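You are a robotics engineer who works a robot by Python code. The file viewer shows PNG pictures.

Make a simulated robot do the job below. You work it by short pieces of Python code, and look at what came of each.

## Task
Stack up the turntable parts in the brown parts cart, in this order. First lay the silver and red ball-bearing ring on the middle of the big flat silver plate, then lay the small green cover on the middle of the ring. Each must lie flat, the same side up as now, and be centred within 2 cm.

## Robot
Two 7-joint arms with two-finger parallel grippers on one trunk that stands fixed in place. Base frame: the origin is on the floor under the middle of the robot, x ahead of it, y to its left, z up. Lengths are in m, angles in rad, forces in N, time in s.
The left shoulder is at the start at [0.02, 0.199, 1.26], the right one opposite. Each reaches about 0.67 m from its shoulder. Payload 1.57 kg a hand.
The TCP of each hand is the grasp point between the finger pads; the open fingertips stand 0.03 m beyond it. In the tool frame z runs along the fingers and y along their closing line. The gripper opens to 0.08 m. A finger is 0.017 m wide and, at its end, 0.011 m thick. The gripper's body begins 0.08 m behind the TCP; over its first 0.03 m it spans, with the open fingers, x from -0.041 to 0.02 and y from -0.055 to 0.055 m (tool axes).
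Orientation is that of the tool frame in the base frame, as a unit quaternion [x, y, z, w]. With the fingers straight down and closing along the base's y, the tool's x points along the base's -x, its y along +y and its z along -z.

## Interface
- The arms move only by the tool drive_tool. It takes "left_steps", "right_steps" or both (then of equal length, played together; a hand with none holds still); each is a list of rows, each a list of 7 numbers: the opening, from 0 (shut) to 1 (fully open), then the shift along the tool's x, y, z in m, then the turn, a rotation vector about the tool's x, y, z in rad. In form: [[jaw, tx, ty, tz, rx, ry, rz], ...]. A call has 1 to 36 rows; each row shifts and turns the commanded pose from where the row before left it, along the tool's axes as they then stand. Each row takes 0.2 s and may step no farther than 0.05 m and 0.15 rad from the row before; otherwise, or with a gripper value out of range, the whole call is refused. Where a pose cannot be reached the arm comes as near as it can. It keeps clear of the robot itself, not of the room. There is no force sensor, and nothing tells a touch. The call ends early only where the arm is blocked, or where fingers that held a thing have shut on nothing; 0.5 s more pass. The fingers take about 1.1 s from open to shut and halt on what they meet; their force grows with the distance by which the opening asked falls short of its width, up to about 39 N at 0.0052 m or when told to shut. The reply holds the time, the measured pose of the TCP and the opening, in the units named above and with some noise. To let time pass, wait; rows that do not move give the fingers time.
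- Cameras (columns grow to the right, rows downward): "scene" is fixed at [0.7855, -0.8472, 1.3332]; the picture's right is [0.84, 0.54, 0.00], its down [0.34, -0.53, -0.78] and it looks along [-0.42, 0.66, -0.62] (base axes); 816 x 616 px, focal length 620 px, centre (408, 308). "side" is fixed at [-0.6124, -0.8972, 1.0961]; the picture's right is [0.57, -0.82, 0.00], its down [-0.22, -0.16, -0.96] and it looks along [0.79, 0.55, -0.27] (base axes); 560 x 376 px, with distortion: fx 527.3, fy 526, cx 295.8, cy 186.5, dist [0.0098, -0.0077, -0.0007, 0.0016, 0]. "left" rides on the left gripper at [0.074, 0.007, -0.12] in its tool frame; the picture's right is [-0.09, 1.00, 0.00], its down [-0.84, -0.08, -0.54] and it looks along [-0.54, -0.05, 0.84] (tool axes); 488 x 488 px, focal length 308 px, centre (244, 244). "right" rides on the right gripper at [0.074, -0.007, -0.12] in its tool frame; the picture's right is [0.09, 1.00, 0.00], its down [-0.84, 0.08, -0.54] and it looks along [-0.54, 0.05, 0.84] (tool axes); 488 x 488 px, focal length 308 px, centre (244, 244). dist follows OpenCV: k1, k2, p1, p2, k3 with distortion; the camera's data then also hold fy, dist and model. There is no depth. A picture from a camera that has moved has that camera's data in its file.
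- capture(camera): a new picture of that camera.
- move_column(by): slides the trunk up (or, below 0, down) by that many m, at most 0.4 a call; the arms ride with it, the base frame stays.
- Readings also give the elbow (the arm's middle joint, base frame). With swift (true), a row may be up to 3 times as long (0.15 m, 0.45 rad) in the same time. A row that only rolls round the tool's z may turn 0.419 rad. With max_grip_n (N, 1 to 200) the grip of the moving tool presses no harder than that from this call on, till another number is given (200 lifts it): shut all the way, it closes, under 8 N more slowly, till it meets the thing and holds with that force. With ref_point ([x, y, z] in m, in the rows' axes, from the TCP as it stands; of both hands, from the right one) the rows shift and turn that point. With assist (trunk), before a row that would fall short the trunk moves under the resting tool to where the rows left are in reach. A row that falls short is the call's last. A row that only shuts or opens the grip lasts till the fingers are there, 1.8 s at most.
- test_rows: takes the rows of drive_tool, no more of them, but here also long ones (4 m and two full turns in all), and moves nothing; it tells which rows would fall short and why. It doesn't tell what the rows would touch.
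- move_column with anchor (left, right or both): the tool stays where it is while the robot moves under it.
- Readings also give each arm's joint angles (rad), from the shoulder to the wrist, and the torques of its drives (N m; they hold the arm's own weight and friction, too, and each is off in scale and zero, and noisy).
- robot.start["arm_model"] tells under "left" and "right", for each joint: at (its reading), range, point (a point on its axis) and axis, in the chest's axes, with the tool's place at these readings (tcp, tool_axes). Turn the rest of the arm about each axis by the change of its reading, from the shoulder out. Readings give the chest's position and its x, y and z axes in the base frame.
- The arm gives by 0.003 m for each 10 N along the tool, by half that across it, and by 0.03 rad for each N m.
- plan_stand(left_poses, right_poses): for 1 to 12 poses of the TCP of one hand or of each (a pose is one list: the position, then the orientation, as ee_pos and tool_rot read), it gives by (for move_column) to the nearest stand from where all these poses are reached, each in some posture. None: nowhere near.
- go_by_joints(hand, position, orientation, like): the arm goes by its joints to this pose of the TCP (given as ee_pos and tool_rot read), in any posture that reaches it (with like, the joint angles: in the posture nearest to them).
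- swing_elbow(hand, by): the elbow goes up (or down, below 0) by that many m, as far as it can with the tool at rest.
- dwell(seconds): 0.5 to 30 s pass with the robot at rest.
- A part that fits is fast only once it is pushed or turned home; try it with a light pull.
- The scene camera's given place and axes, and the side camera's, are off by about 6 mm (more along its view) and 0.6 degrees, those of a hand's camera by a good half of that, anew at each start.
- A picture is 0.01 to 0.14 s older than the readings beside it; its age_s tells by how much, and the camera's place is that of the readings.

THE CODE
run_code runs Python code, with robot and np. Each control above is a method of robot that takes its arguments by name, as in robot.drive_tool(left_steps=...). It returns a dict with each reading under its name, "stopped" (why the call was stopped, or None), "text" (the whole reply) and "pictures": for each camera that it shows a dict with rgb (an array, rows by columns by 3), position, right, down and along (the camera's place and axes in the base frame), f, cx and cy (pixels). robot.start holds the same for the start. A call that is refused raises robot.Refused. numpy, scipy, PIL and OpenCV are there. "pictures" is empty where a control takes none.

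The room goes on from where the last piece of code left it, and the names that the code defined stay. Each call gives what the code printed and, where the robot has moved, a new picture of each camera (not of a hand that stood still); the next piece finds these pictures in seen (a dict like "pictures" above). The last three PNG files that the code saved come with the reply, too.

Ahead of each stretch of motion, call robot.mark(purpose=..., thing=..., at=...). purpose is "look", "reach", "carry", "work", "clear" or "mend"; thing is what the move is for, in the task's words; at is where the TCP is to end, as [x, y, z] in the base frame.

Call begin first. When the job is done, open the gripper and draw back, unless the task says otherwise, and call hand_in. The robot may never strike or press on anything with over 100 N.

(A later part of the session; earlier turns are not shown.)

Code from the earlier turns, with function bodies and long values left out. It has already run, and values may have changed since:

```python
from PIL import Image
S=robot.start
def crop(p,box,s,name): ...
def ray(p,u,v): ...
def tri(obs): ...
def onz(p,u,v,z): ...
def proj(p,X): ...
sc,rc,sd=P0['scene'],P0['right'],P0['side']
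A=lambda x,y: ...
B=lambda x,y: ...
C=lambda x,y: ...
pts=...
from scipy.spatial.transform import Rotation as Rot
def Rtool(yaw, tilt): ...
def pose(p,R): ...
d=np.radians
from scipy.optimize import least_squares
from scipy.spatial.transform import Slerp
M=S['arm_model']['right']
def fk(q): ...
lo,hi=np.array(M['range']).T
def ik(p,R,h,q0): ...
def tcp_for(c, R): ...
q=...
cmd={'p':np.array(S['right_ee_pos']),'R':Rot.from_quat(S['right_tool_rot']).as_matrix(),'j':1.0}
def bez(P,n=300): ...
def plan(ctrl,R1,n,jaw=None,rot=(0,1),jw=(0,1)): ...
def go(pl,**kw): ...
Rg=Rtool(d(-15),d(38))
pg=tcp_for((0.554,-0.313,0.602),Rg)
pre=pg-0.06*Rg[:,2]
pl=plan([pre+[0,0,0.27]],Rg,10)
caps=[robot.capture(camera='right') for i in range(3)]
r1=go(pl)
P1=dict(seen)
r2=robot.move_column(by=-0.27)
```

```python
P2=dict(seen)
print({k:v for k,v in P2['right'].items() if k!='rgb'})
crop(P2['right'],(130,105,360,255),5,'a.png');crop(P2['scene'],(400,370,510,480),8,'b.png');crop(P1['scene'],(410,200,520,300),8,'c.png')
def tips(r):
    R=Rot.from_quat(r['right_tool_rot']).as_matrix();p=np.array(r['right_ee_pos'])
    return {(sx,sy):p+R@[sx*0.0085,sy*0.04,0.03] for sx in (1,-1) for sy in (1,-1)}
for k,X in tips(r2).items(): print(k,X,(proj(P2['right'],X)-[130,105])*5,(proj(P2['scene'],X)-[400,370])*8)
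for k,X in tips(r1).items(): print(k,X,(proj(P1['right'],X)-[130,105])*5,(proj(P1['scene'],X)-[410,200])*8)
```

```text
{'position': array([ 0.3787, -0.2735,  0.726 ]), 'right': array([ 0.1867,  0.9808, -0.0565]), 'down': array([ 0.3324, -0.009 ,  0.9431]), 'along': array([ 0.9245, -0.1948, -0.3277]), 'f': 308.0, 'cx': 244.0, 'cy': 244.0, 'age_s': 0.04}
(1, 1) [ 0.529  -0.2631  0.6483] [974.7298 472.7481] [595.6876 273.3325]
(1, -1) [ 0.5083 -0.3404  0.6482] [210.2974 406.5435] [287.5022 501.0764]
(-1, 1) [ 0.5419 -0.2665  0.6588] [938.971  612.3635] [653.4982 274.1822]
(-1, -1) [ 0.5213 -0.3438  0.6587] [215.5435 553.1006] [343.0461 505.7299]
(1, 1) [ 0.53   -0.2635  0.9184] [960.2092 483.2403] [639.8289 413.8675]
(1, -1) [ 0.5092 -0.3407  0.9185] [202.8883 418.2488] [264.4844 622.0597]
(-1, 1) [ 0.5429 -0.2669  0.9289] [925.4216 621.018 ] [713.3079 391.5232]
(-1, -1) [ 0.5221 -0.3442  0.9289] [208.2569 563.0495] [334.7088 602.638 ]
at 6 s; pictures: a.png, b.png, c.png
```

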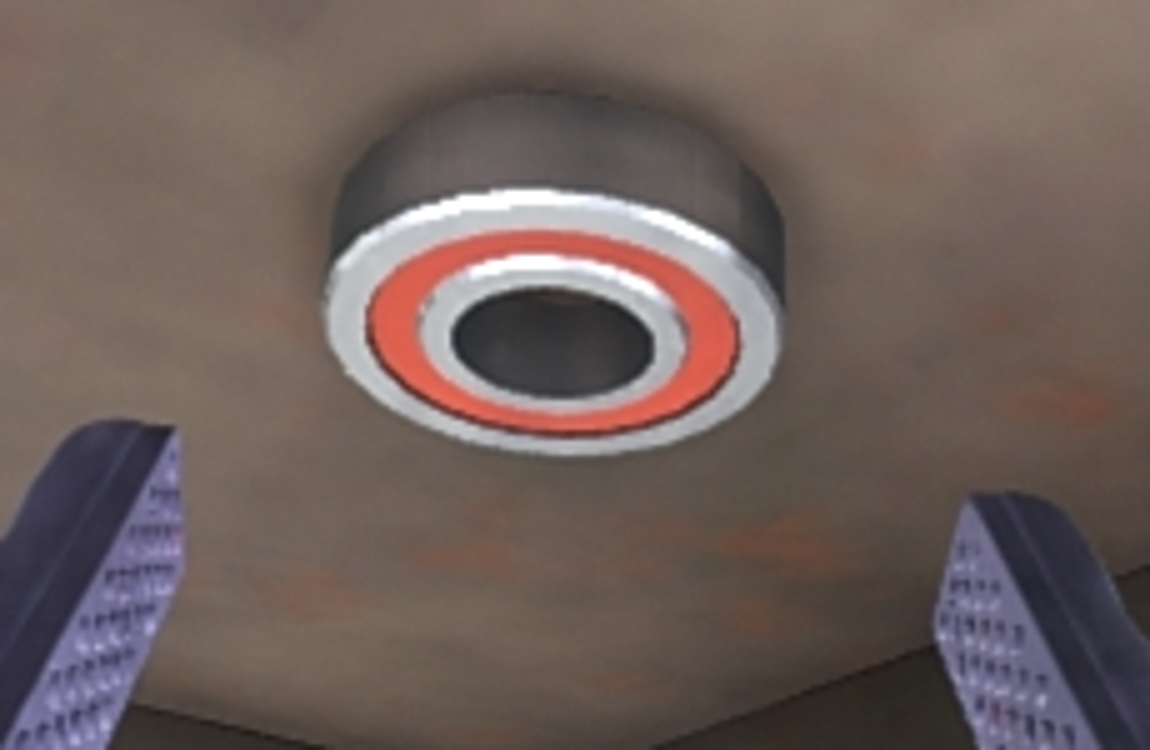

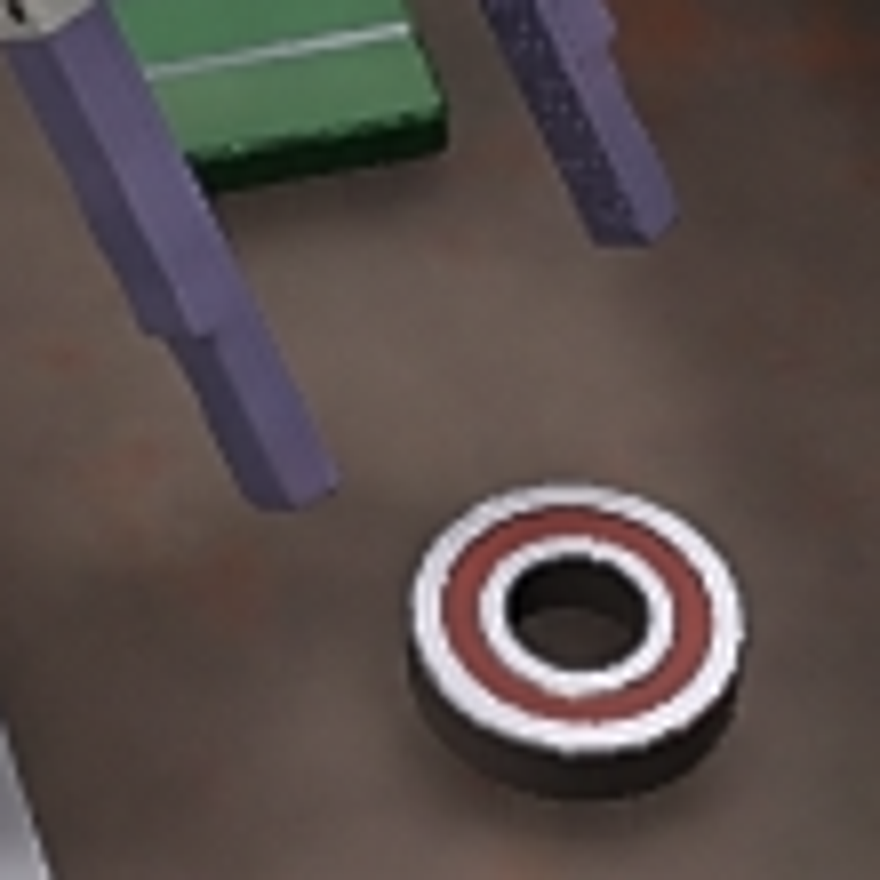

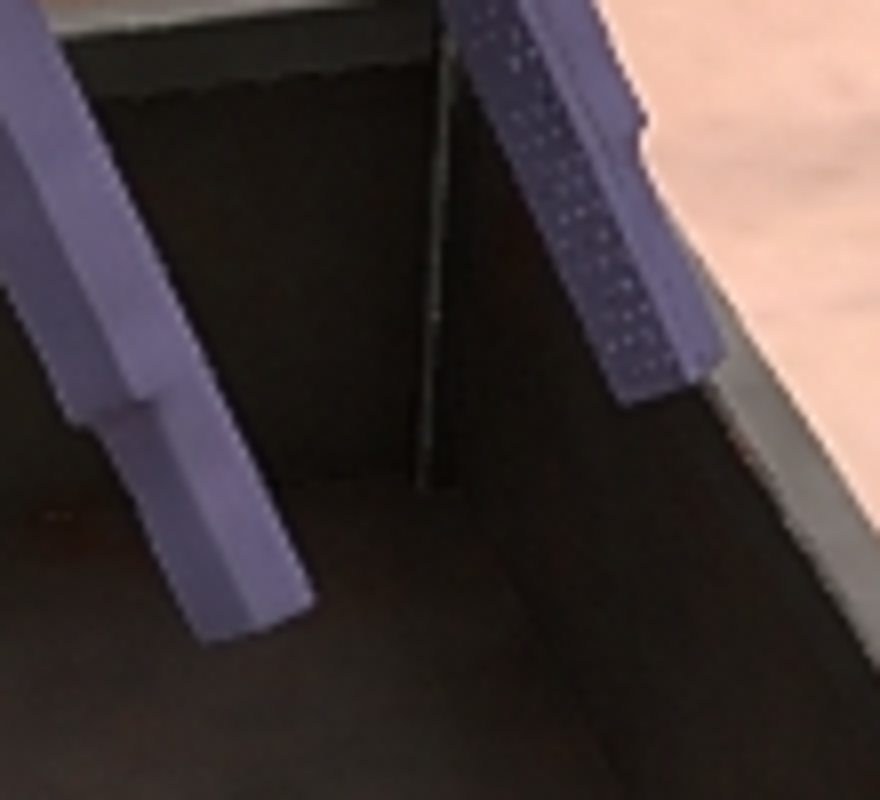

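```python
from scipy.ndimage import map_coordinates
def camR(p): return np.array([p['right'],p['down'],p['along']]).T
R00=Rot.from_quat(r1['right_tool_rot']).as_matrix()
Rs=Rot.from_quat(S['right_tool_rot']).as_matrix()
mR=Rs.T@camR(rc);mt=Rs.T@(rc['position']-np.array(S['right_ee_pos']))
print(mt,R00.T@(P1['right']['position']-np.array(r1['right_ee_pos'])));print(mR,R00.T@camR(P1['right']))
def toolof(p):
    R=camR(p)@mR.T;return p['position']-R@mt,R
print(toolof(P2['right'])[0],r2['right_ee_pos'])
views={'sc':sc,'sd':sd,'h0':rc,'h1':P1['right'],'h2':P2['right']}
par={'sc':np.zeros(6),'sd':np.zeros(6),'he':np.zeros(6),'h0':np.zeros(6),'h1':np.zeros(6),'h2':np.zeros(6),
 'ring':np.array([.554,-.313,.616,.03]),'floor':np.array([.6]),'plate':np.array([.4,-.447,d(-43),.295,.198,.603]),'cover':np.array([.413,-.2,d(-45),.097,.067,.612]),'fing':np.array([.0085,.04,.03]),'fc':np.array([.8,-.37])}
def pj(par,v,X):
    p=views[v];R=camR(p);q=(np.atleast_2d(X)-p['position'])@R
    for e in ([par[v]]+([par['he']] if v[0]=='h' else [])):
        q=(q-e[:3])@Rot.from_rotvec(e[3:]).as_matrix()
    x,y=q[:,0]/q[:,2],q[:,1]/q[:,2]
    if v=='sd':
        k1,k2,p1,p2,_=p['dist'];r=x*x+y*y;k=1+k1*r+k2*r*r
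        x,y=x*k+2*p1*x*y+p2*(r+2*x*x),y*k+p1*(r+2*y*y)+2*p2*x*y
    return np.c_[p['cx']+p['f']*x,p['cy']+p.get('fy',p['f'])*y]
def rect(c,a,b,z=None):
    u=np.array([np.cos(c[2]),np.sin(c[2])]);w=np.array([-u[1],u[0]])
    return np.r_[c[:2]+a*c[3]/2*u+b*c[4]/2*w,c[5] if z is None else z]
def tip(par,h,sx,sy):
    f=par['fing'];q=(np.array([sx*f[0],sy*f[1],f[2]])-mt)@mR;e=par[h]
    q=Rot.from_rotvec(e[3:]).as_matrix()@q+e[:3];return views[h]['position']+camR(views[h])@q
pt=[]
def add(v,fn,u,w,s=0.6): pt.append((v,fn,np.array([u,w],float),s))
PL=lambda a,b:(lambda P:rect(P['plate'],a,b));CV=lambda a,b:(lambda P:rect(P['cover'],a,b));CB=lambda a,b:(lambda P:rect(P['cover'],a,b,P['floor'][0]))
for (a,b),(x,y) in {(-1,1):(584,58),(-1,-1):(97,153),(1,1):(790,703),(1,-1):(169,860)}.items(): add('sc',PL(a,b),230+x/4,370+y/4,.4)
for (a,b),(x,y) in {(-1,1):(917,537),(-1,-1):(460,90),(1,-1):(-8,652)}.items(): add('h0',PL(a,b),x/4,80+y/4,.5)
for (a,b),(x,y) in {(-1,1):(76,122),(-1,-1):(195,315),(1,1):(662,72)}.items(): add('sd',PL(a,b),300+x/5,230+y/5,.5)
add('h2',PL(1,1),55.5,188.5,1)
for k,ab in {'c1':(-1,-1),'c2':(-1,1),'c3':(1,1),'c4':(1,-1)}.items():
    for v,o in zip(('sc','h0','sd'),pts[k]): add(v,CV(*ab),o[1],o[2],.6)
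add('sc',CB(1,1),*A(455,352)[1:]);add('sc',CB(1,-1),*A(212,397)[1:]);add('sd',CB(-1,-1),*C(124,307)[1:]);add('sd',CB(1,-1),*C(438,286)[1:])
add('h2',CV(1,1),472,26,2)
add('h2',lambda P:np.r_[P['fc'],P['floor']],232.5,262,1);add('h1',lambda P:np.r_[P['fc'],P['floor']],243,118,1);add('sd',lambda P:np.r_[P['fc'],P['floor']],429.5,213,1.5)
for v,o in zip(('sc','h0','sd'),pts['ring']): add(v,lambda P:P['ring'][:3],o[1],o[2],.6)
T=lambda h,sx,sy:(lambda P:tip(P,h,sx,sy))
for k,(x,y) in {(1,-1):(177,427),(-1,-1):(183,572),(1,1):(970,495),(-1,1):(934,632)}.items(): add('h2',T('h2',*k),130+x/5,105+y/5,1)
for k,(x,y) in {(1,1):(595,245),(-1,1):(650,246),(-1,-1):(341,484)}.items(): add('sc',T('h2',*k),400+x/8,370+y/8,.6)
for k,(x,y) in {(1,1):(621,406),(-1,1):(693,385),(-1,-1):(317,602)}.items(): add('sc',T('h1',*k),410+x/8,200+y/8,.6)
ang=np.linspace(0,2*np.pi,721)
def circ(c,z=None,r=None):
    r=c[3] if r is None else r
    return np.c_[c[0]+r*np.cos(ang),c[1]+r*np.sin(ang),np.full(len(ang),c[2] if z is None else z)]
cv=[]
cv.append(('h2',lambda P:circ(P['ring']),np.array([(325,310),(345,372),(450,438),(570,457),(700,432),(770,372),(783,335),(745,262),(650,205),(530,186),(420,206),(345,260)])/5+[130,105],.8))
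cv.append(('h2',lambda P:circ(P['ring'],P['floor'][0]),np.array([(540,91),(450,106),(650,112),(370,155),(745,168)])/5+[130,105],1.))
cv.append(('sc',lambda P:circ(P['ring']),np.array([(412,610),(570,483),(746,625),(585,753),(460,521),(695,523),(700,712),(465,710)])/8+[400,370],.5))
cv.append(('sc',lambda P:circ(P['ring'],P['floor'][0]),np.array([(585,800)])/8+[400,370],.5))
pri={'sc':[.005,.005,.009]+[.008]*3,'sd':[.005,.005,.009]+[.008]*3,'he':[.003,.003,.004]+[.005]*3}
def sdist(C,U):
    out=[]
    for u in U:
        i=min(np.argmin(((C-u)**2).sum(1)),len(C)-2);t=C[i+1]-C[i];t/=np.linalg.norm(t);w=u-C[i];out.append(t[0]*w[1]-t[1]*w[0])
    return np.array(out)
extra=[]
def solve(show=True):
    global par
    keys=list(par);idx=np.cumsum([0]+[len(par[k]) for k in keys])
    un=lambda x:{k:x[idx[i]:idx[i+1]] for i,k in enumerate(keys)}
    def f(x):
        P=un(x);r=[(pj(P,v,fn(P))[0]-u)/s for v,fn,u,s in pt]
        r+=[sdist(pj(P,v,fn(P)),U)/s for v,fn,U,s in cv]
        r+=[P[k]/np.array(s) for k,s in pri.items()]
        r+=[P[k]/np.array([.0007]*3+[.002]*3) for k in views if k[0]=='h']
        r.append((P['fing']-[.0085,.04,.03])/[.001,.0015,.001]);r+=[np.atleast_1d(e(P)) for e in extra]
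        return np.concatenate(r)
    s=least_squares(f,np.concatenate([par[k] for k in keys]),x_scale=0.01,loss='soft_l1',f_scale=2);par=un(s.x)
    sg=un(np.sqrt(np.diag(np.linalg.pinv(s.jac.T@s.jac))))
    for k in keys: print(k,par[k],'+-',sg[k] if k[0]!='h' or k=='he' else '')
    print('rms',np.sqrt(np.mean(s.fun**2)),'max',np.abs(s.fun).max(),np.argmax(np.abs(s.fun)))
solve()
```

```text
[ 0.072  -0.0062 -0.1205] [ 0.074  -0.0084 -0.12  ]
[[ 0.0903 -0.8375 -0.539 ]
 [ 0.9959  0.0764  0.0481]
 [ 0.001  -0.5411  0.841 ]] [[ 0.0937 -0.8374 -0.5384]
 [ 0.9956  0.0769  0.0536]
 [-0.0035 -0.541   0.8409]]
[ 0.507  -0.3011  0.6758] [0.5072, -0.2987, 0.6771]
sc [-0.005  -0.0011 -0.0156 -0.0041  0.0046  0.0125] +- [0.0026 0.0027 0.0032 0.0029 0.0029 0.0026]
sd [ 0.0009 -0.0015 -0.005  -0.0029  0.0012 -0.0013] +- [0.0038 0.0039 0.0057 0.003  0.0029 0.0037]
he [-0.0005 -0.0019  0.0019  0.0083  0.002   0.0006] +- [0.0006 0.0009 0.0012 0.0034 0.003  0.0027]
h0 [-0.0004 -0.0001  0.0003  0.0002 -0.0001 -0.0001] +- 
h1 [ 0.      0.0001  0.0001 -0.0002 -0.0004 -0.0003] +- 
h2 [ 0.0004  0.0001 -0.0004  0.0008  0.0008  0.0005] +- 
ring [ 0.5538 -0.3152  0.6093  0.0309] +- [0.001  0.0008 0.0012 0.0002]
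floor [0.5954] +- [0.0013]
plate [ 0.3976 -0.4518 -0.7509  0.2998  0.1996  0.6002] +- [0.0009 0.0011 0.0027 0.0012 0.0008 0.0014]
cover [ 0.412  -0.2023 -0.7809  0.0981  0.069   0.607 ] +- [0.001  0.001  0.006  0.0007 0.0007 0.0014]
fing [0.0083 0.0411 0.0298] +- [0.0003 0.0003 0.0009]
fc [ 0.81   -0.3791] +- [0.0035 0.0019]
rms 0.5733366774096013 max 1.7461294910888607 42
at 6 s; pictures: none, as the robot has not moved
```

```python
mt=np.array([0.074,-0.007,-0.12])
Rq=lambda r:Rot.from_quat(r['right_tool_rot']).as_matrix()
mR=Rot.from_matrix([Rq(r).T@camR(p) for r,p in ((S,rc),(r1,P1['right']),(r2,P2['right']))]).mean().as_matrix();print(mR)
tool={}
def hview(name,r,p):
    a,b,_=fk(r['right_joint angles']);a=a+r['chest position'];c,e=toolof(p)
    print(name,a,np.array(r['right_ee_pos']),c)
    pos=np.mean([a,r['right_ee_pos'],c],0);R=Rot.from_matrix([b,Rq(r),e]).mean().as_matrix();tool[name]=(pos,R)
    Rc=R@mR;views[name]=dict(p,position=pos+R@mt,right=Rc[:,0],down=Rc[:,1],along=Rc[:,2]);par.setdefault(name,np.zeros(6))
hview('h0',S,rc);hview('h1',r1,P1['right']);hview('h2',r2,P2['right']);print(cmd['p'])
solve()
```

```text
[[ 0.0922 -0.8373 -0.539 ]
 [ 0.9957  0.0771  0.0505]
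 [-0.0007 -0.5414  0.8408]]
h0 [ 0.2257 -0.266   0.8859] [ 0.2247 -0.2666  0.8855] [ 0.2267 -0.2661  0.886 ]
h1 [ 0.5076 -0.2992  0.9474] [ 0.5082 -0.299   0.9473] [ 0.5079 -0.2999  0.9472]
h2 [ 0.5082 -0.3008  0.6768] [ 0.5072 -0.2987  0.6771] [ 0.5084 -0.3009  0.6774]
[ 0.5062 -0.3002  0.6775]
sc [-0.0035 -0.0023 -0.0157 -0.0044  0.0046  0.0125] +- [0.0025 0.0027 0.0032 0.0029 0.0029 0.0026]
sd [ 0.0008 -0.0021 -0.0033 -0.0023  0.0013 -0.0012] +- [0.0038 0.004  0.0056 0.003  0.0029 0.0037]
he [-0.0002 -0.0003  0.0025  0.0068  0.0018  0.0014] +- [0.0006 0.0008 0.0012 0.0033 0.0029 0.0027]
h0 [-0.0003 -0.      0.0002  0.0001 -0.0001 -0.    ] +- 
h1 [-0.0001 -0.0001  0.0001  0.0001 -0.0003 -0.0002] +- 
h2 [ 0.0005  0.0001 -0.0002  0.0007  0.0009  0.0005] +- 
ring [ 0.5549 -0.3143  0.6105  0.0309] +- [0.001  0.0008 0.0012 0.0002]
floor [0.5965] +- [0.0013]
plate [ 0.3987 -0.4508 -0.7509  0.2996  0.1994  0.6012] +- [0.0009 0.0011 0.0027 0.0012 0.0008 0.0014]
cover [ 0.4132 -0.2015 -0.7802  0.098   0.069   0.6081] +- [0.001  0.001  0.006  0.0007 0.0007 0.0014]
fing [0.0084 0.0411 0.0299] +- [0.0003 0.0003 0.0009]
fc [ 0.8121 -0.3786] +- [0.0035 0.0019]
rms 0.5545572926361305 max 1.7430973928019156 116
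at 6 s; pictures: none, as the robot has not moved
```

```python
cmd['p']=np.array([0.5077,-0.2998,0.6772])
hd=np.array([np.cos(d(-15)),np.sin(d(-15)),0])
pg=tcp_for(np.r_[par['ring'][:2],0.600]-0.001*hd,Rg);print(pg)
pl=plan([pg],Rg,6);t=robot.test_rows(right_steps=pl[0])['text'];print(t)
if t.startswith('every'):
    robot.mark(purpose='reach',thing='silver and red ball-bearing ring',at=[float(x) for x in pg])
    r3=go(pl)
```

```text
[ 0.5418 -0.3108  0.6283]
max step 0.0146 0.0
every row is in reach
t: 8.0
left_ee_pos: [0.3972, 0.2956, 0.7096]
left_tool_rot: [0.0, 1.0, 0.0, 0.0]
left_width: 0.0799
left_joint angles: [1.073, 0.822, -1.044, 1.321, 1.213, -1.625, 0.4]
left_joint torques: [9.17, 1.5, 3.4, 0.41, -0.14, 0.02, -0.05]
left_elbow: [0.1849, 0.3564, 0.9179]
right_ee_pos: [0.5431, -0.3092, 0.6295]
right_tool_rot: [0.122, 0.937, -0.041, 0.324]
right_width: 0.0798
right_joint angles: [0.794, 0.332, -0.429, 0.716, 0.304, -0.799, 0.379]
right_joint torques: [8.72, 2.64, 0.98, 3.84, -0.26, 0.38, 0.05]
right_elbow: [0.2039, -0.2676, 0.8491]
right joints allow a turn about the tool's z of: [3.491, -3.84]
trunk travel left (down, up): [-0.365, 0.875]
chest position: [0.0004, -0.0009, 0.9901]
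chest axes: [[1.0, 0.0, 0.0], [0.0, 1.0, 0.0], [0.0, 0.0, 1.0]]
stopped None pos err [0.0013 0.0016 0.0012] rot err [ 0.0016 -0.0028  0.0036]
at 8 s; pictures: scene, right, side
```

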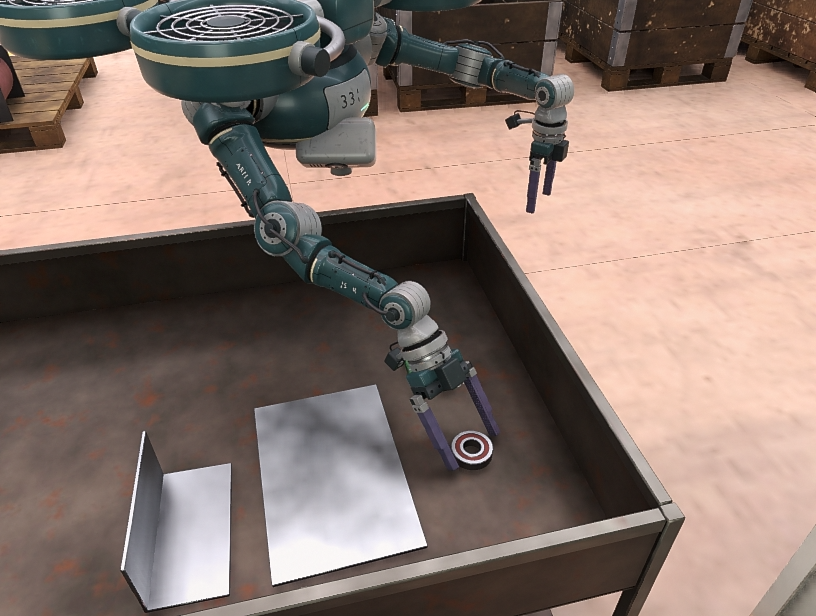

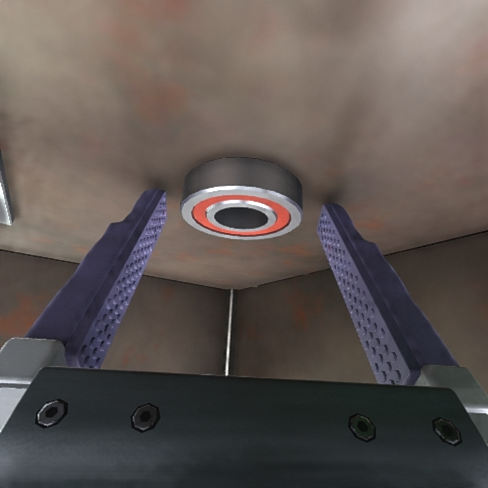

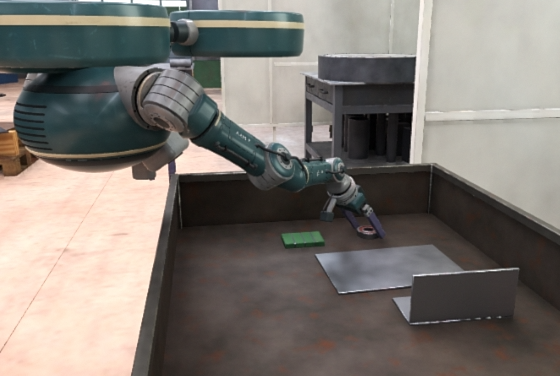

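```python
from PIL import ImageDraw
P3=dict(seen);hview('h3',r3,P3['right'])
def over(p,v,box,s,name,curves):
    im=Image.fromarray(np.asarray(p['rgb']).astype(np.uint8)).crop(box);im=im.resize((im.width*s,im.height*s),Image.BICUBIC);dr=ImageDraw.Draw(im)
    for X in curves:
        for u in (pj(par,v,X)-box[:2])*s: dr.ellipse([u[0]-2,u[1]-2,u[0]+2,u[1]+2],fill=(0,255,255))
    im.save(name)
tp=np.array([tip(par,'h3',a,b) for a in (1,-1) for b in (1,-1)]);print(tp,tp[:2].mean(0))
cs=[circ(par['ring'])[::20],circ(par['ring'],par['floor'][0])[::20],tp]
over(P3['right'],'h3',(130,130,360,270),5,'a.png',cs);over(P3['scene'],'sc',(420,390,520,490),8,'b.png',cs)
```

```text
h3 [ 0.5421 -0.3109  0.6283] [ 0.5431 -0.3092  0.6295] [ 0.5429 -0.311   0.6297]
[[ 0.5647 -0.2736  0.6006]
 [ 0.5437 -0.3531  0.6004]
 [ 0.5774 -0.277   0.6109]
 [ 0.5564 -0.3565  0.6107]] [ 0.5542 -0.3133  0.6005]
at 8 s; pictures: a.png, b.png
```

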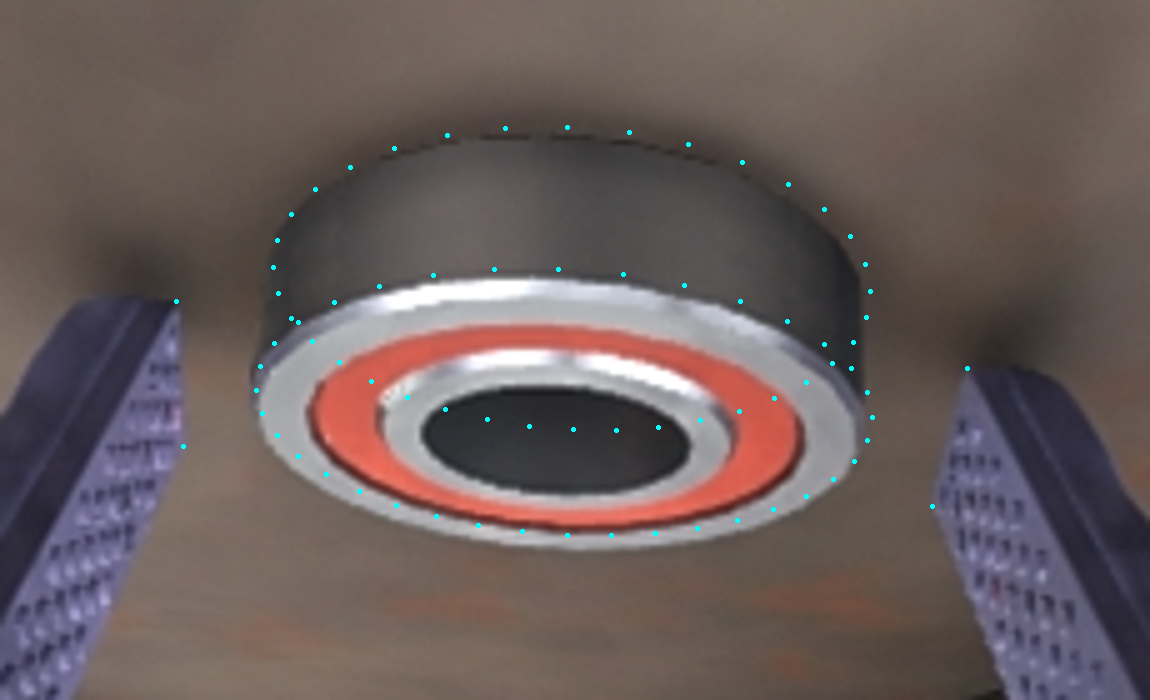

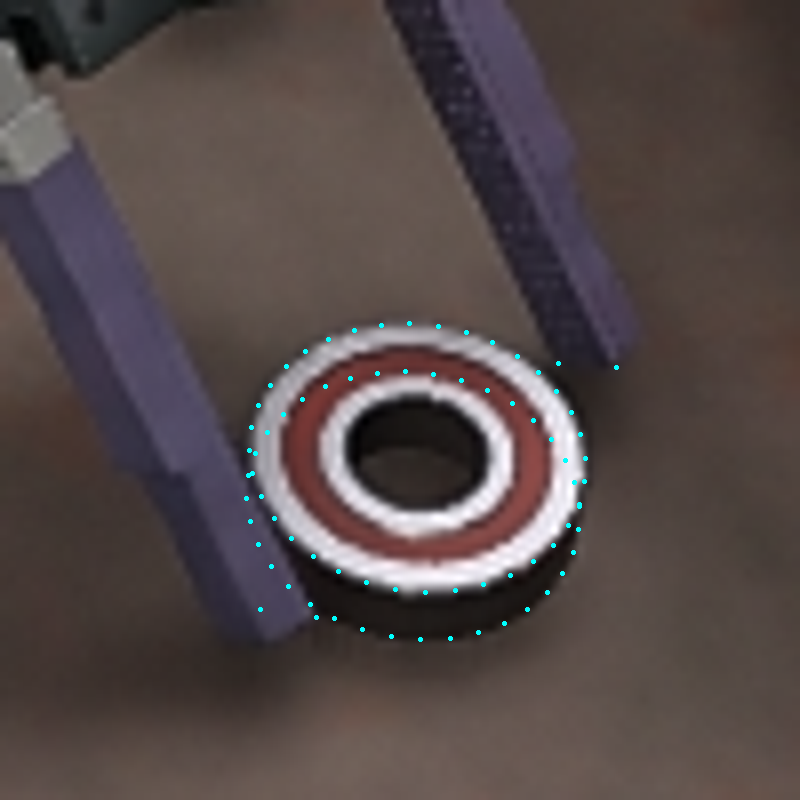

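```python
rcl=robot.drive_tool(right_steps=[[0,0,0,0,0,0,0]],max_grip_n=30);cmd['j']=0.0;print(rcl['right_width'],rcl['stopped'],rcl['right_ee_pos'])
Pcl=robot.capture(camera='right')['pictures']['right'];crop(Pcl,(130,130,360,270),5,'a.png')
if 0.055<rcl['right_width']<0.066:
    Rp=Rtool(d(-33),d(38));hp=np.array([np.cos(d(-33)),np.sin(d(-33)),0])
    pp=np.r_[par['plate'][:2],pg[2]+0.0047]-0.0132*hp
    pl=plan([pg+[-0.005,0,0.06],pp+[0,0,0.07],pp+[0,0,0.012]],Rp,13,rot=(0.1,0.9));t=robot.test_rows(right_steps=pl[0])['text'];print(t)
    if t.startswith('every'):
        robot.mark(purpose='carry',thing='silver and red ball-bearing ring',at=[float(x) for x in pp])
        r4=go(pl)
```

```text
0.0616 None [0.5425, -0.3121, 0.6294]
max step 0.0276 0.045
every row is in reach
t: 12.3
left_ee_pos: [0.397, 0.2958, 0.7095]
left_tool_rot: [0.0, 1.0, 0.0, 0.0]
left_width: 0.0799
left_joint angles: [1.075, 0.822, -1.044, 1.323, 1.215, -1.628, 0.401]
left_joint torques: [9.16, 1.54, 3.37, 0.61, -0.15, 0.03, -0.02]
left_elbow: [0.1849, 0.3564, 0.9179]
right_ee_pos: [0.3885, -0.442, 0.6448]
right_tool_rot: [0.271, 0.906, -0.093, 0.311]
right_width: 0.0616
right_joint angles: [0.07, 0.78, -0.061, 1.59, 0.36, -1.089, 0.733]
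right_joint torques: [5.16, 6.23, 3.44, 3.39, -0.55, 0.64, -0.01]
right_elbow: [0.0606, -0.3665, 0.825]
right joints allow a turn about the tool's z of: [5.061, -4.538]
trunk travel left (down, up): [-0.365, 0.875]
chest position: [0.0006, 0.0001, 0.9885]
chest axes: [[1.0, 0.0, -0.0002], [0.0, 1.0, 0.0002], [0.0002, -0.0002, 1.0]]
stopped None pos err [ 0.0008  0.0016 -0.0002] rot err [ 0.0011  0.0016 -0.0053]
at 12 s; pictures: scene, right, side, a.png
```

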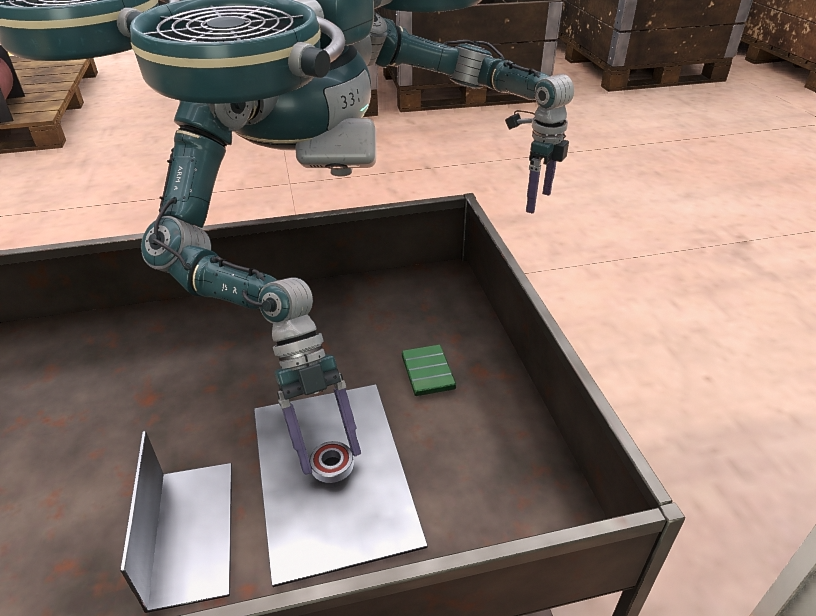

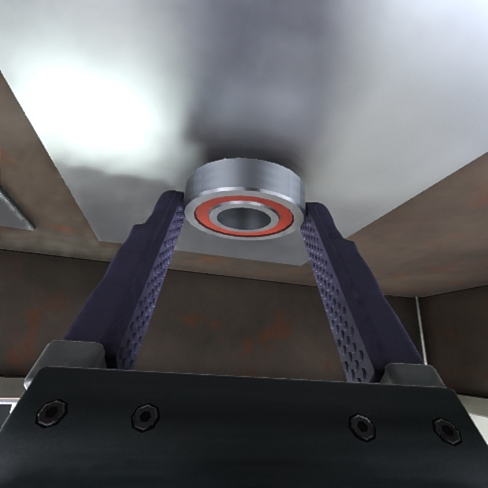

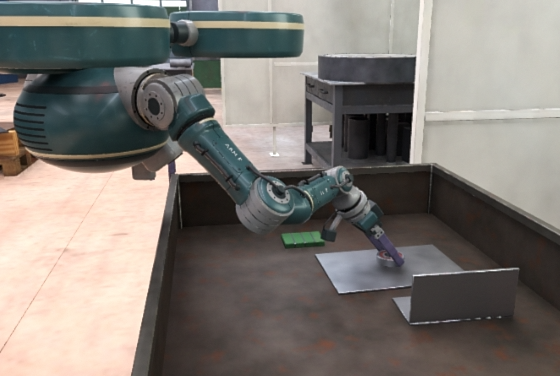

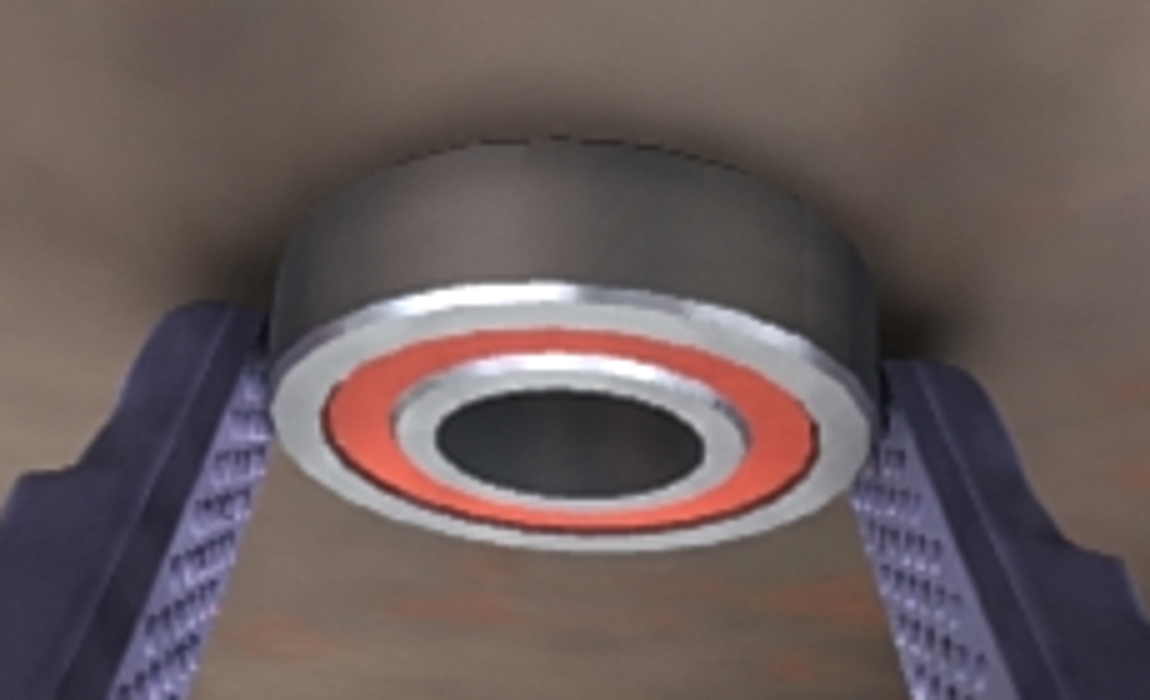

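```python
P4=dict(seen);hview('h4',r4,P4['right'])
cv.append(('h3',lambda P:circ(P['ring']),np.array([(252,395),(300,475),(420,528),(580,550),(740,527),(840,475),(866,420),(790,333),(680,292),(540,277),(400,286),(300,328)])/5+[130,130],1.))
cv.append(('h3',lambda P:circ(P['ring'],P['floor'][0]),np.array([(545,136),(400,153),(700,158)])/5+[130,130],1.))
add('h4',PL(1,-1),100,241,1.5)
solve()
rin=tool['h3'][1].T@(par['ring'][:3]-tool['h3'][0]);rin[1]=0
rnow=tool['h4'][0]+tool['h4'][1]@rin;print('ring now',rnow)
pc=np.array([rect(par['plate'],a,b) for a in np.linspace(-1,1,21) for b in np.linspace(-1,1,21) if abs(a)==1 or abs(b)==1 or (a==0 and b==0)])
cs=[circ(np.r_[rnow,.031])[::20],pc]
over(P4['right'],'h4',(0,60,488,320),2,'a.png',cs);over(P4['scene'],'sc',(230,370,450,600),4,'b.png',cs)
crop(P3['right'],(0,130,60,240),8,'c.png')
print((pj(par,'h3',[rect(par['plate'],1,1),rect(par['plate'],1,1,par['floor'][0])])-[0,130])*8)
```

```text
h4 [ 0.389  -0.442   0.6443] [ 0.3885 -0.442   0.6448] [ 0.3875 -0.4426  0.6457]
sc [-0.0033 -0.0022 -0.0149 -0.0041  0.0043  0.0126] +- [0.0025 0.0026 0.0029 0.0029 0.0028 0.0024]
sd [ 0.0009 -0.0023 -0.0022 -0.0021  0.0014 -0.0012] +- [0.0038 0.0039 0.0054 0.003  0.0029 0.0037]
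he [-0.0002 -0.0001  0.0026  0.0078  0.0015  0.0016] +- [0.0005 0.0008 0.0012 0.003  0.0028 0.0026]
h0 [-0.0003  0.0001  0.0002 -0.0006 -0.0001 -0.0002] +- 
h1 [-0.0001 -0.0001  0.0001  0.0001 -0.0004 -0.0003] +- 
h2 [ 0.0003  0.0003 -0.0003  0.0002  0.0007  0.0003] +- 
ring [ 0.5547 -0.3145  0.6111  0.0309] +- [0.0009 0.0006 0.001  0.0002]
floor [0.5972] +- [0.0011]
plate [ 0.3987 -0.4507 -0.7508  0.2993  0.1991  0.6018] +- [0.0009 0.0009 0.0026 0.0011 0.0007 0.0012]
cover [ 0.4131 -0.2018 -0.7804  0.098   0.0689  0.6087] +- [0.0009 0.0008 0.0059 0.0007 0.0007 0.0012]
fing [0.0084 0.041  0.0298] +- [0.0003 0.0003 0.0009]
fc [ 0.8109 -0.3785] +- [0.0033 0.0017]
h3 [ 0.0003 -0.0003  0.0001  0.0012  0.0005  0.0004] +- 
h4 [-0.0002 -0.     -0.0001  0.0001 -0.0005  0.    ] +- 
rms 0.5479891626832766 max 1.7285828994881551 42
ring now [ 0.3988 -0.4491  0.6269]
[[ 87.1643 761.7936]
 [103.5853 712.5529]]
at 12 s; pictures: a.png, b.png, c.png
```

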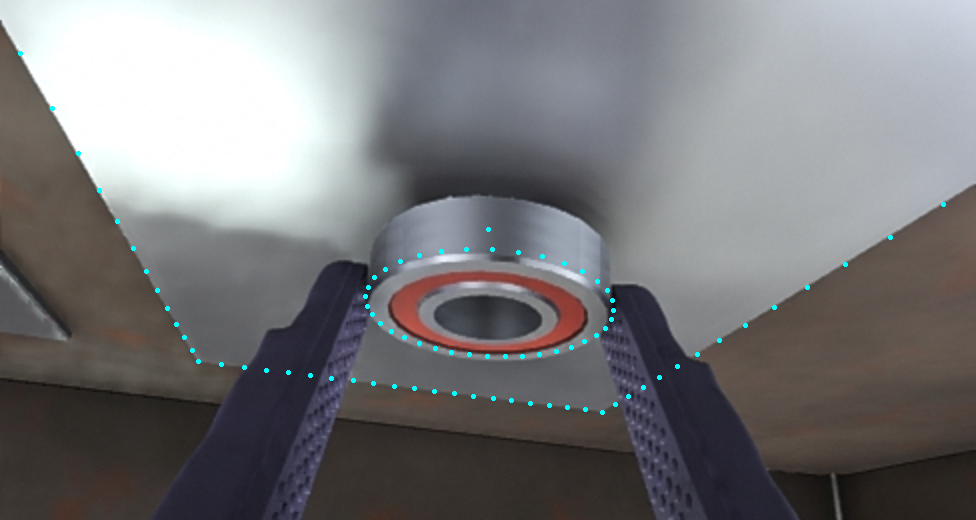

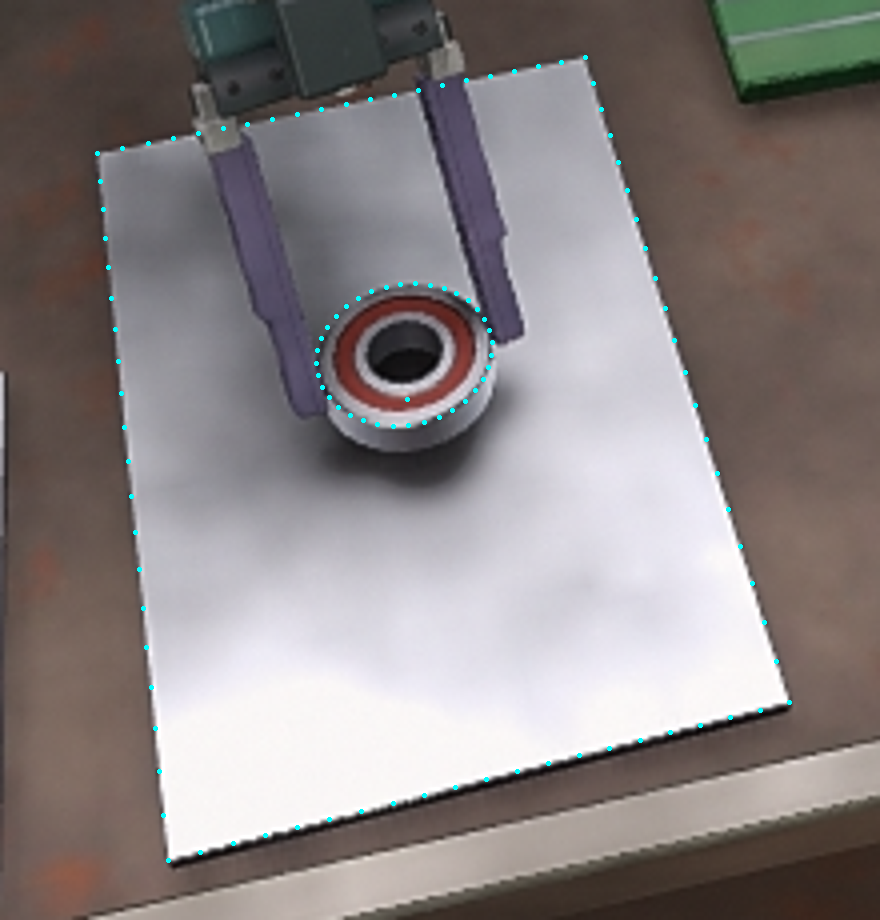

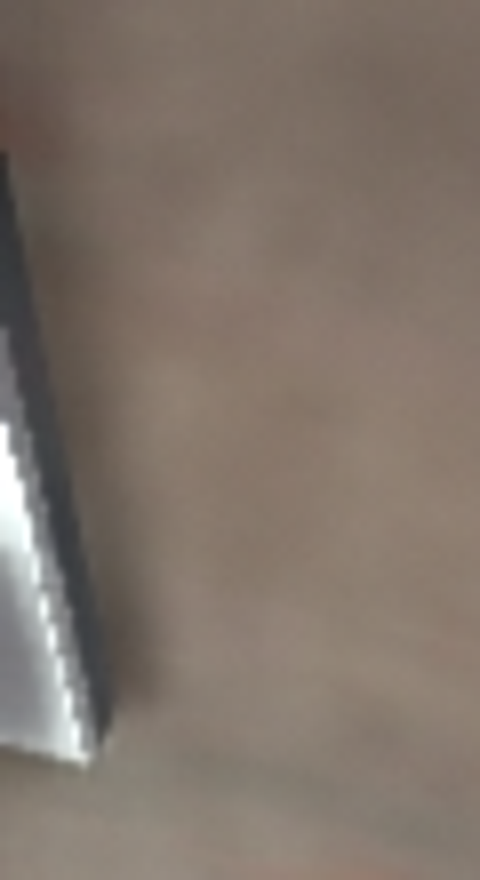

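```python
ps=cmd['p']+[0,-0.0014,-0.0115]
robot.mark(purpose='carry',thing='silver and red ball-bearing ring',at=[float(x) for x in ps])
r5=go(plan([ps],Rp,4))
P5={'right':robot.capture(camera='right')['pictures']['right']}
robot.mark(purpose='clear',thing='silver and red ball-bearing ring',at=[float(x) for x in ps])
r6=robot.drive_tool(right_steps=[[1,0,0,0,0,0,0]]);cmd['j']=1.0;print(r6['right_width'],r6['right_ee_pos'],r6['stopped'])
P6={'right':robot.capture(camera='right')['pictures']['right']}
crop(P5['right'],(130,130,360,270),4,'a.png');crop(P6['right'],(130,130,360,270),4,'b.png')
```

```text
max step 0.004 0.0
t: 13.4
left_ee_pos: [0.3972, 0.2956, 0.7095]
left_tool_rot: [0.0, 1.0, 0.0, 0.0]
left_width: 0.0799
left_joint angles: [1.075, 0.822, -1.044, 1.323, 1.213, -1.628, 0.401]
left_joint torques: [9.12, 1.61, 3.43, 0.62, -0.17, 0.04, 0.01]
left_elbow: [0.1849, 0.3564, 0.9179]
right_ee_pos: [0.3871, -0.4449, 0.6343]
right_tool_rot: [0.269, 0.906, -0.092, 0.312]
right_width: 0.0616
right_joint angles: [0.072, 0.766, -0.07, 1.543, 0.349, -1.045, 0.724]
right_joint torques: [4.15, 6.49, 3.01, 3.14, -0.29, 0.35, 0.05]
right_elbow: [0.0586, -0.3614, 0.82]
right joints allow a turn about the tool's z of: [5.061, -4.538]
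trunk travel left (down, up): [-0.365, 0.875]
chest position: [0.0007, 0.0, 0.9886]
chest axes: [[1.0, 0.0, 0.0], [0.0, 1.0, 0.0001], [0.0, -0.0001, 1.0]]
stopped None pos err [-0.0006  0.0001  0.0008] rot err [ 0.0011 -0.0004 -0.0009]
0.0795 [0.3884, -0.445, 0.6333] None
at 14 s; pictures: scene, right, side, a.png, b.png
```

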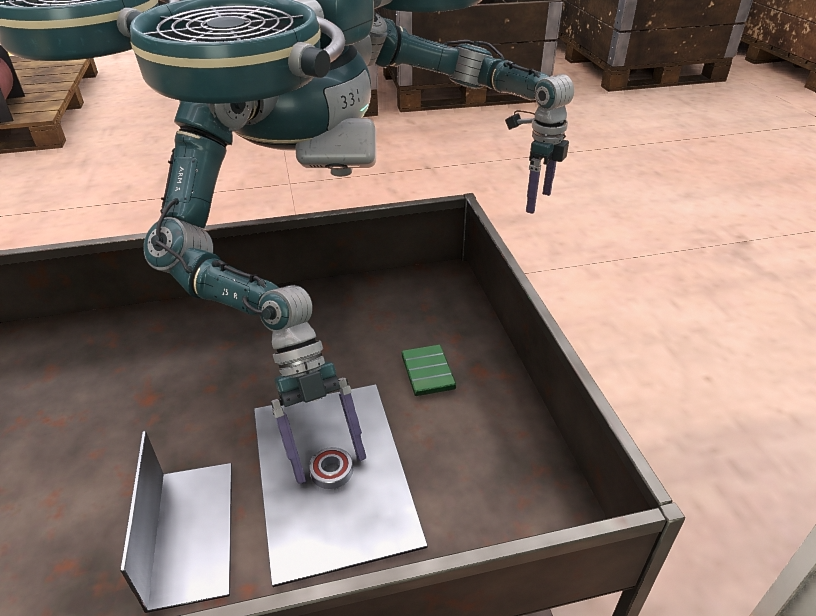

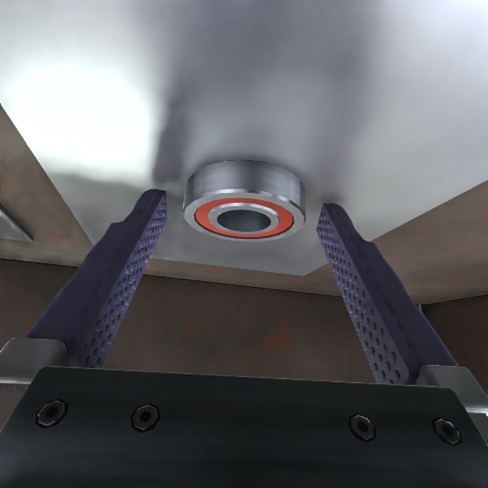

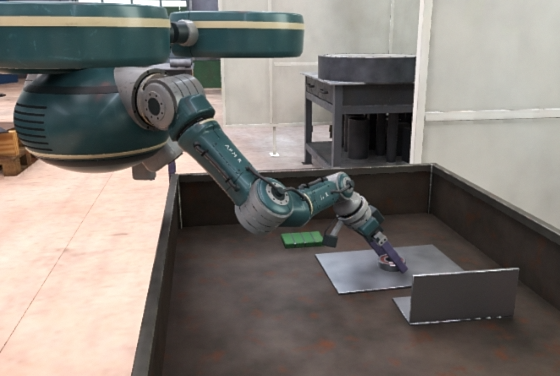

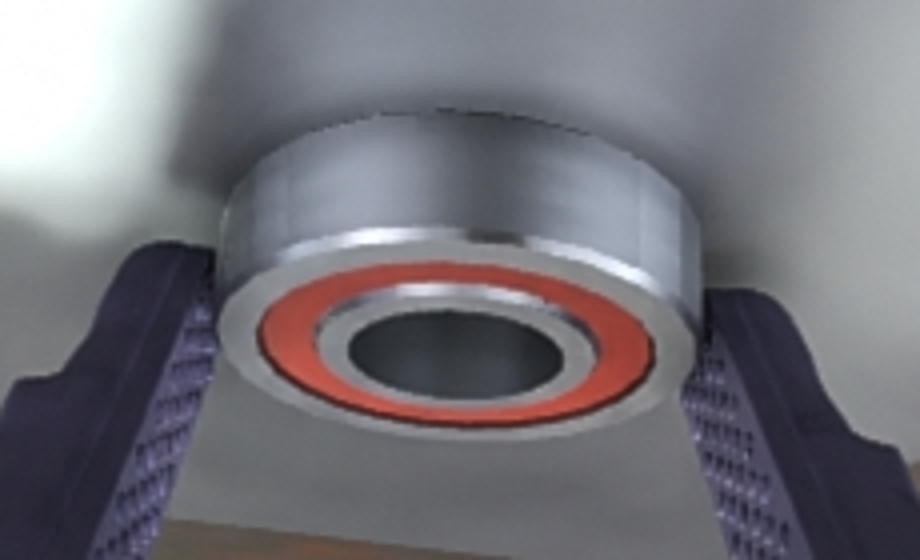

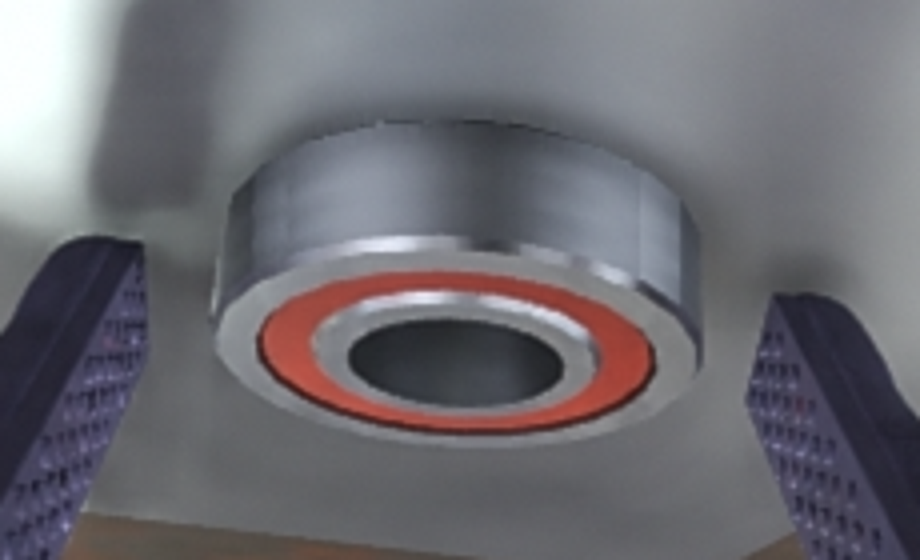

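```python
c=par['cover'];Rc=Rtool(c[2],d(10))
pcg=np.r_[c[:2],par['floor'][0]+0.004]-0.03*Rc[:,2];pcpre=pcg+[0,0,0.03];print(pcg)
pl=plan([ps+[-0.01,0.005,0.10],pcpre+[0,-0.02,0.06],pcpre],Rc,14,rot=(0.08,0.92))
for p,R in pl[1][:5]: print(p+R@[0.0085,0,0.03])
t=robot.test_rows(right_steps=pl[0])['text'];print(t)
if t.startswith('every'):
    robot.mark(purpose='reach',thing='small green cover',at=[float(x) for x in pcg])
    r7=go(pl)
```

```text
[ 0.4094 -0.1981  0.6307]
max step 0.0317 0.067
[ 0.3971 -0.451   0.6089]
[ 0.3962 -0.4485  0.6207]
[ 0.3951 -0.4396  0.637 ]
[ 0.3944 -0.4218  0.653 ]
[ 0.3948 -0.3964  0.6652]
every row is in reach
t: 17.5
left_ee_pos: [0.3972, 0.2954, 0.7094]
left_tool_rot: [0.0, 1.0, 0.0, 0.0]
left_width: 0.0799
left_joint angles: [1.075, 0.822, -1.044, 1.323, 1.215, -1.628, 0.401]
left_joint torques: [9.15, 1.82, 3.44, 0.74, -0.14, 0.0, 0.02]
left_elbow: [0.1849, 0.3564, 0.9179]
right_ee_pos: [0.4082, -0.1976, 0.6596]
right_tool_rot: [0.38, 0.921, -0.033, 0.081]
right_width: 0.0795
right_joint angles: [0.635, 0.23, -0.419, 1.414, 0.283, -1.843, 1.117]
right_joint torques: [7.48, 1.25, 1.41, 3.6, -0.07, 0.0, -0.02]
right_elbow: [0.1776, -0.2443, 0.8146]
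right joints allow a turn about the tool's z of: [2.443, -4.538]
trunk travel left (down, up): [-0.365, 0.875]
chest position: [0.0007, -0.0001, 0.9885]
chest axes: [[1.0, 0.0, 0.0], [0.0, 1.0, 0.0], [0.0, 0.0, 1.0]]
stopped None pos err [-0.0012  0.0005 -0.0011] rot err [ 0.0001 -0.001  -0.0022]
at 18 s; pictures: scene, right, side
```

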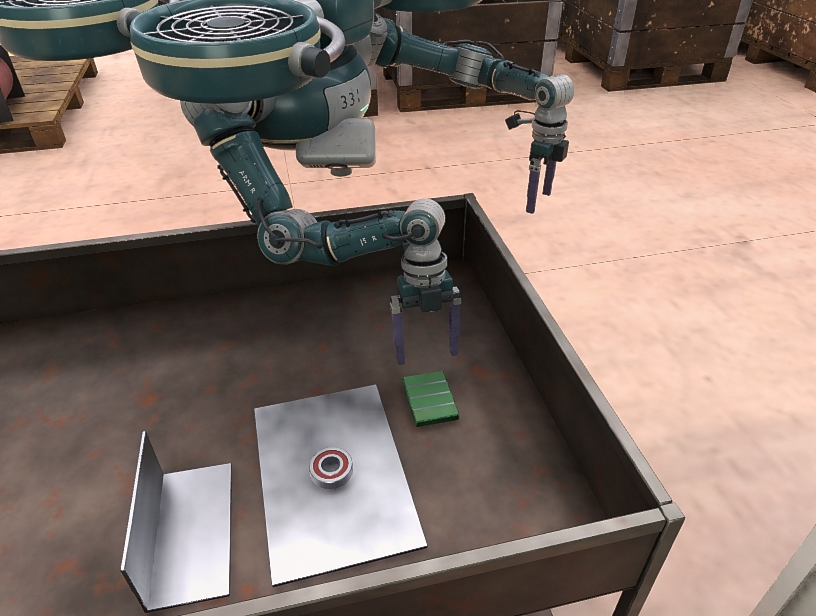

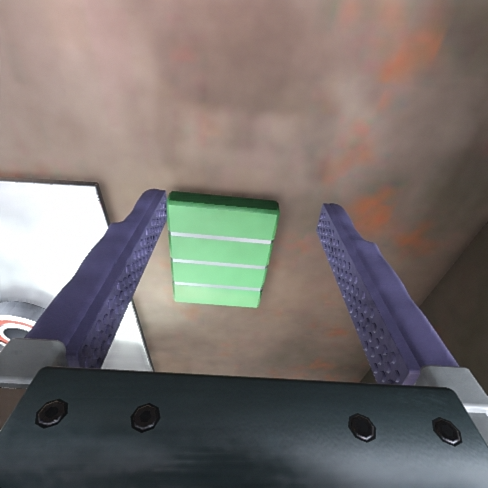

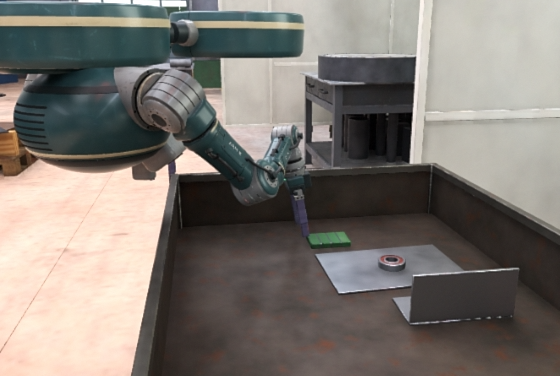

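```python
P7=dict(seen);hview('h7',r7,P7['right'])
n7=robot.capture(camera='scene');print(n7.get('t'))
crop(P7['right'],(150,175,300,320),6,'a.png');crop(P7['scene'],(385,340,475,440),9,'b.png');crop(n7['pictures']['scene'],(385,340,475,440),9,'c.png')
print('lowest planned tip z after lift-off',min((p+R@[0.0085,0,0.03])[2] for p,R in pl[1][2:]))
```

```text
h7 [ 0.4097 -0.1977  0.659 ] [ 0.4082 -0.1976  0.6596] [ 0.41   -0.1994  0.6597]
None
lowest planned tip z after lift-off 0.6297212192864671
at 18 s; pictures: a.png, b.png, c.png
```

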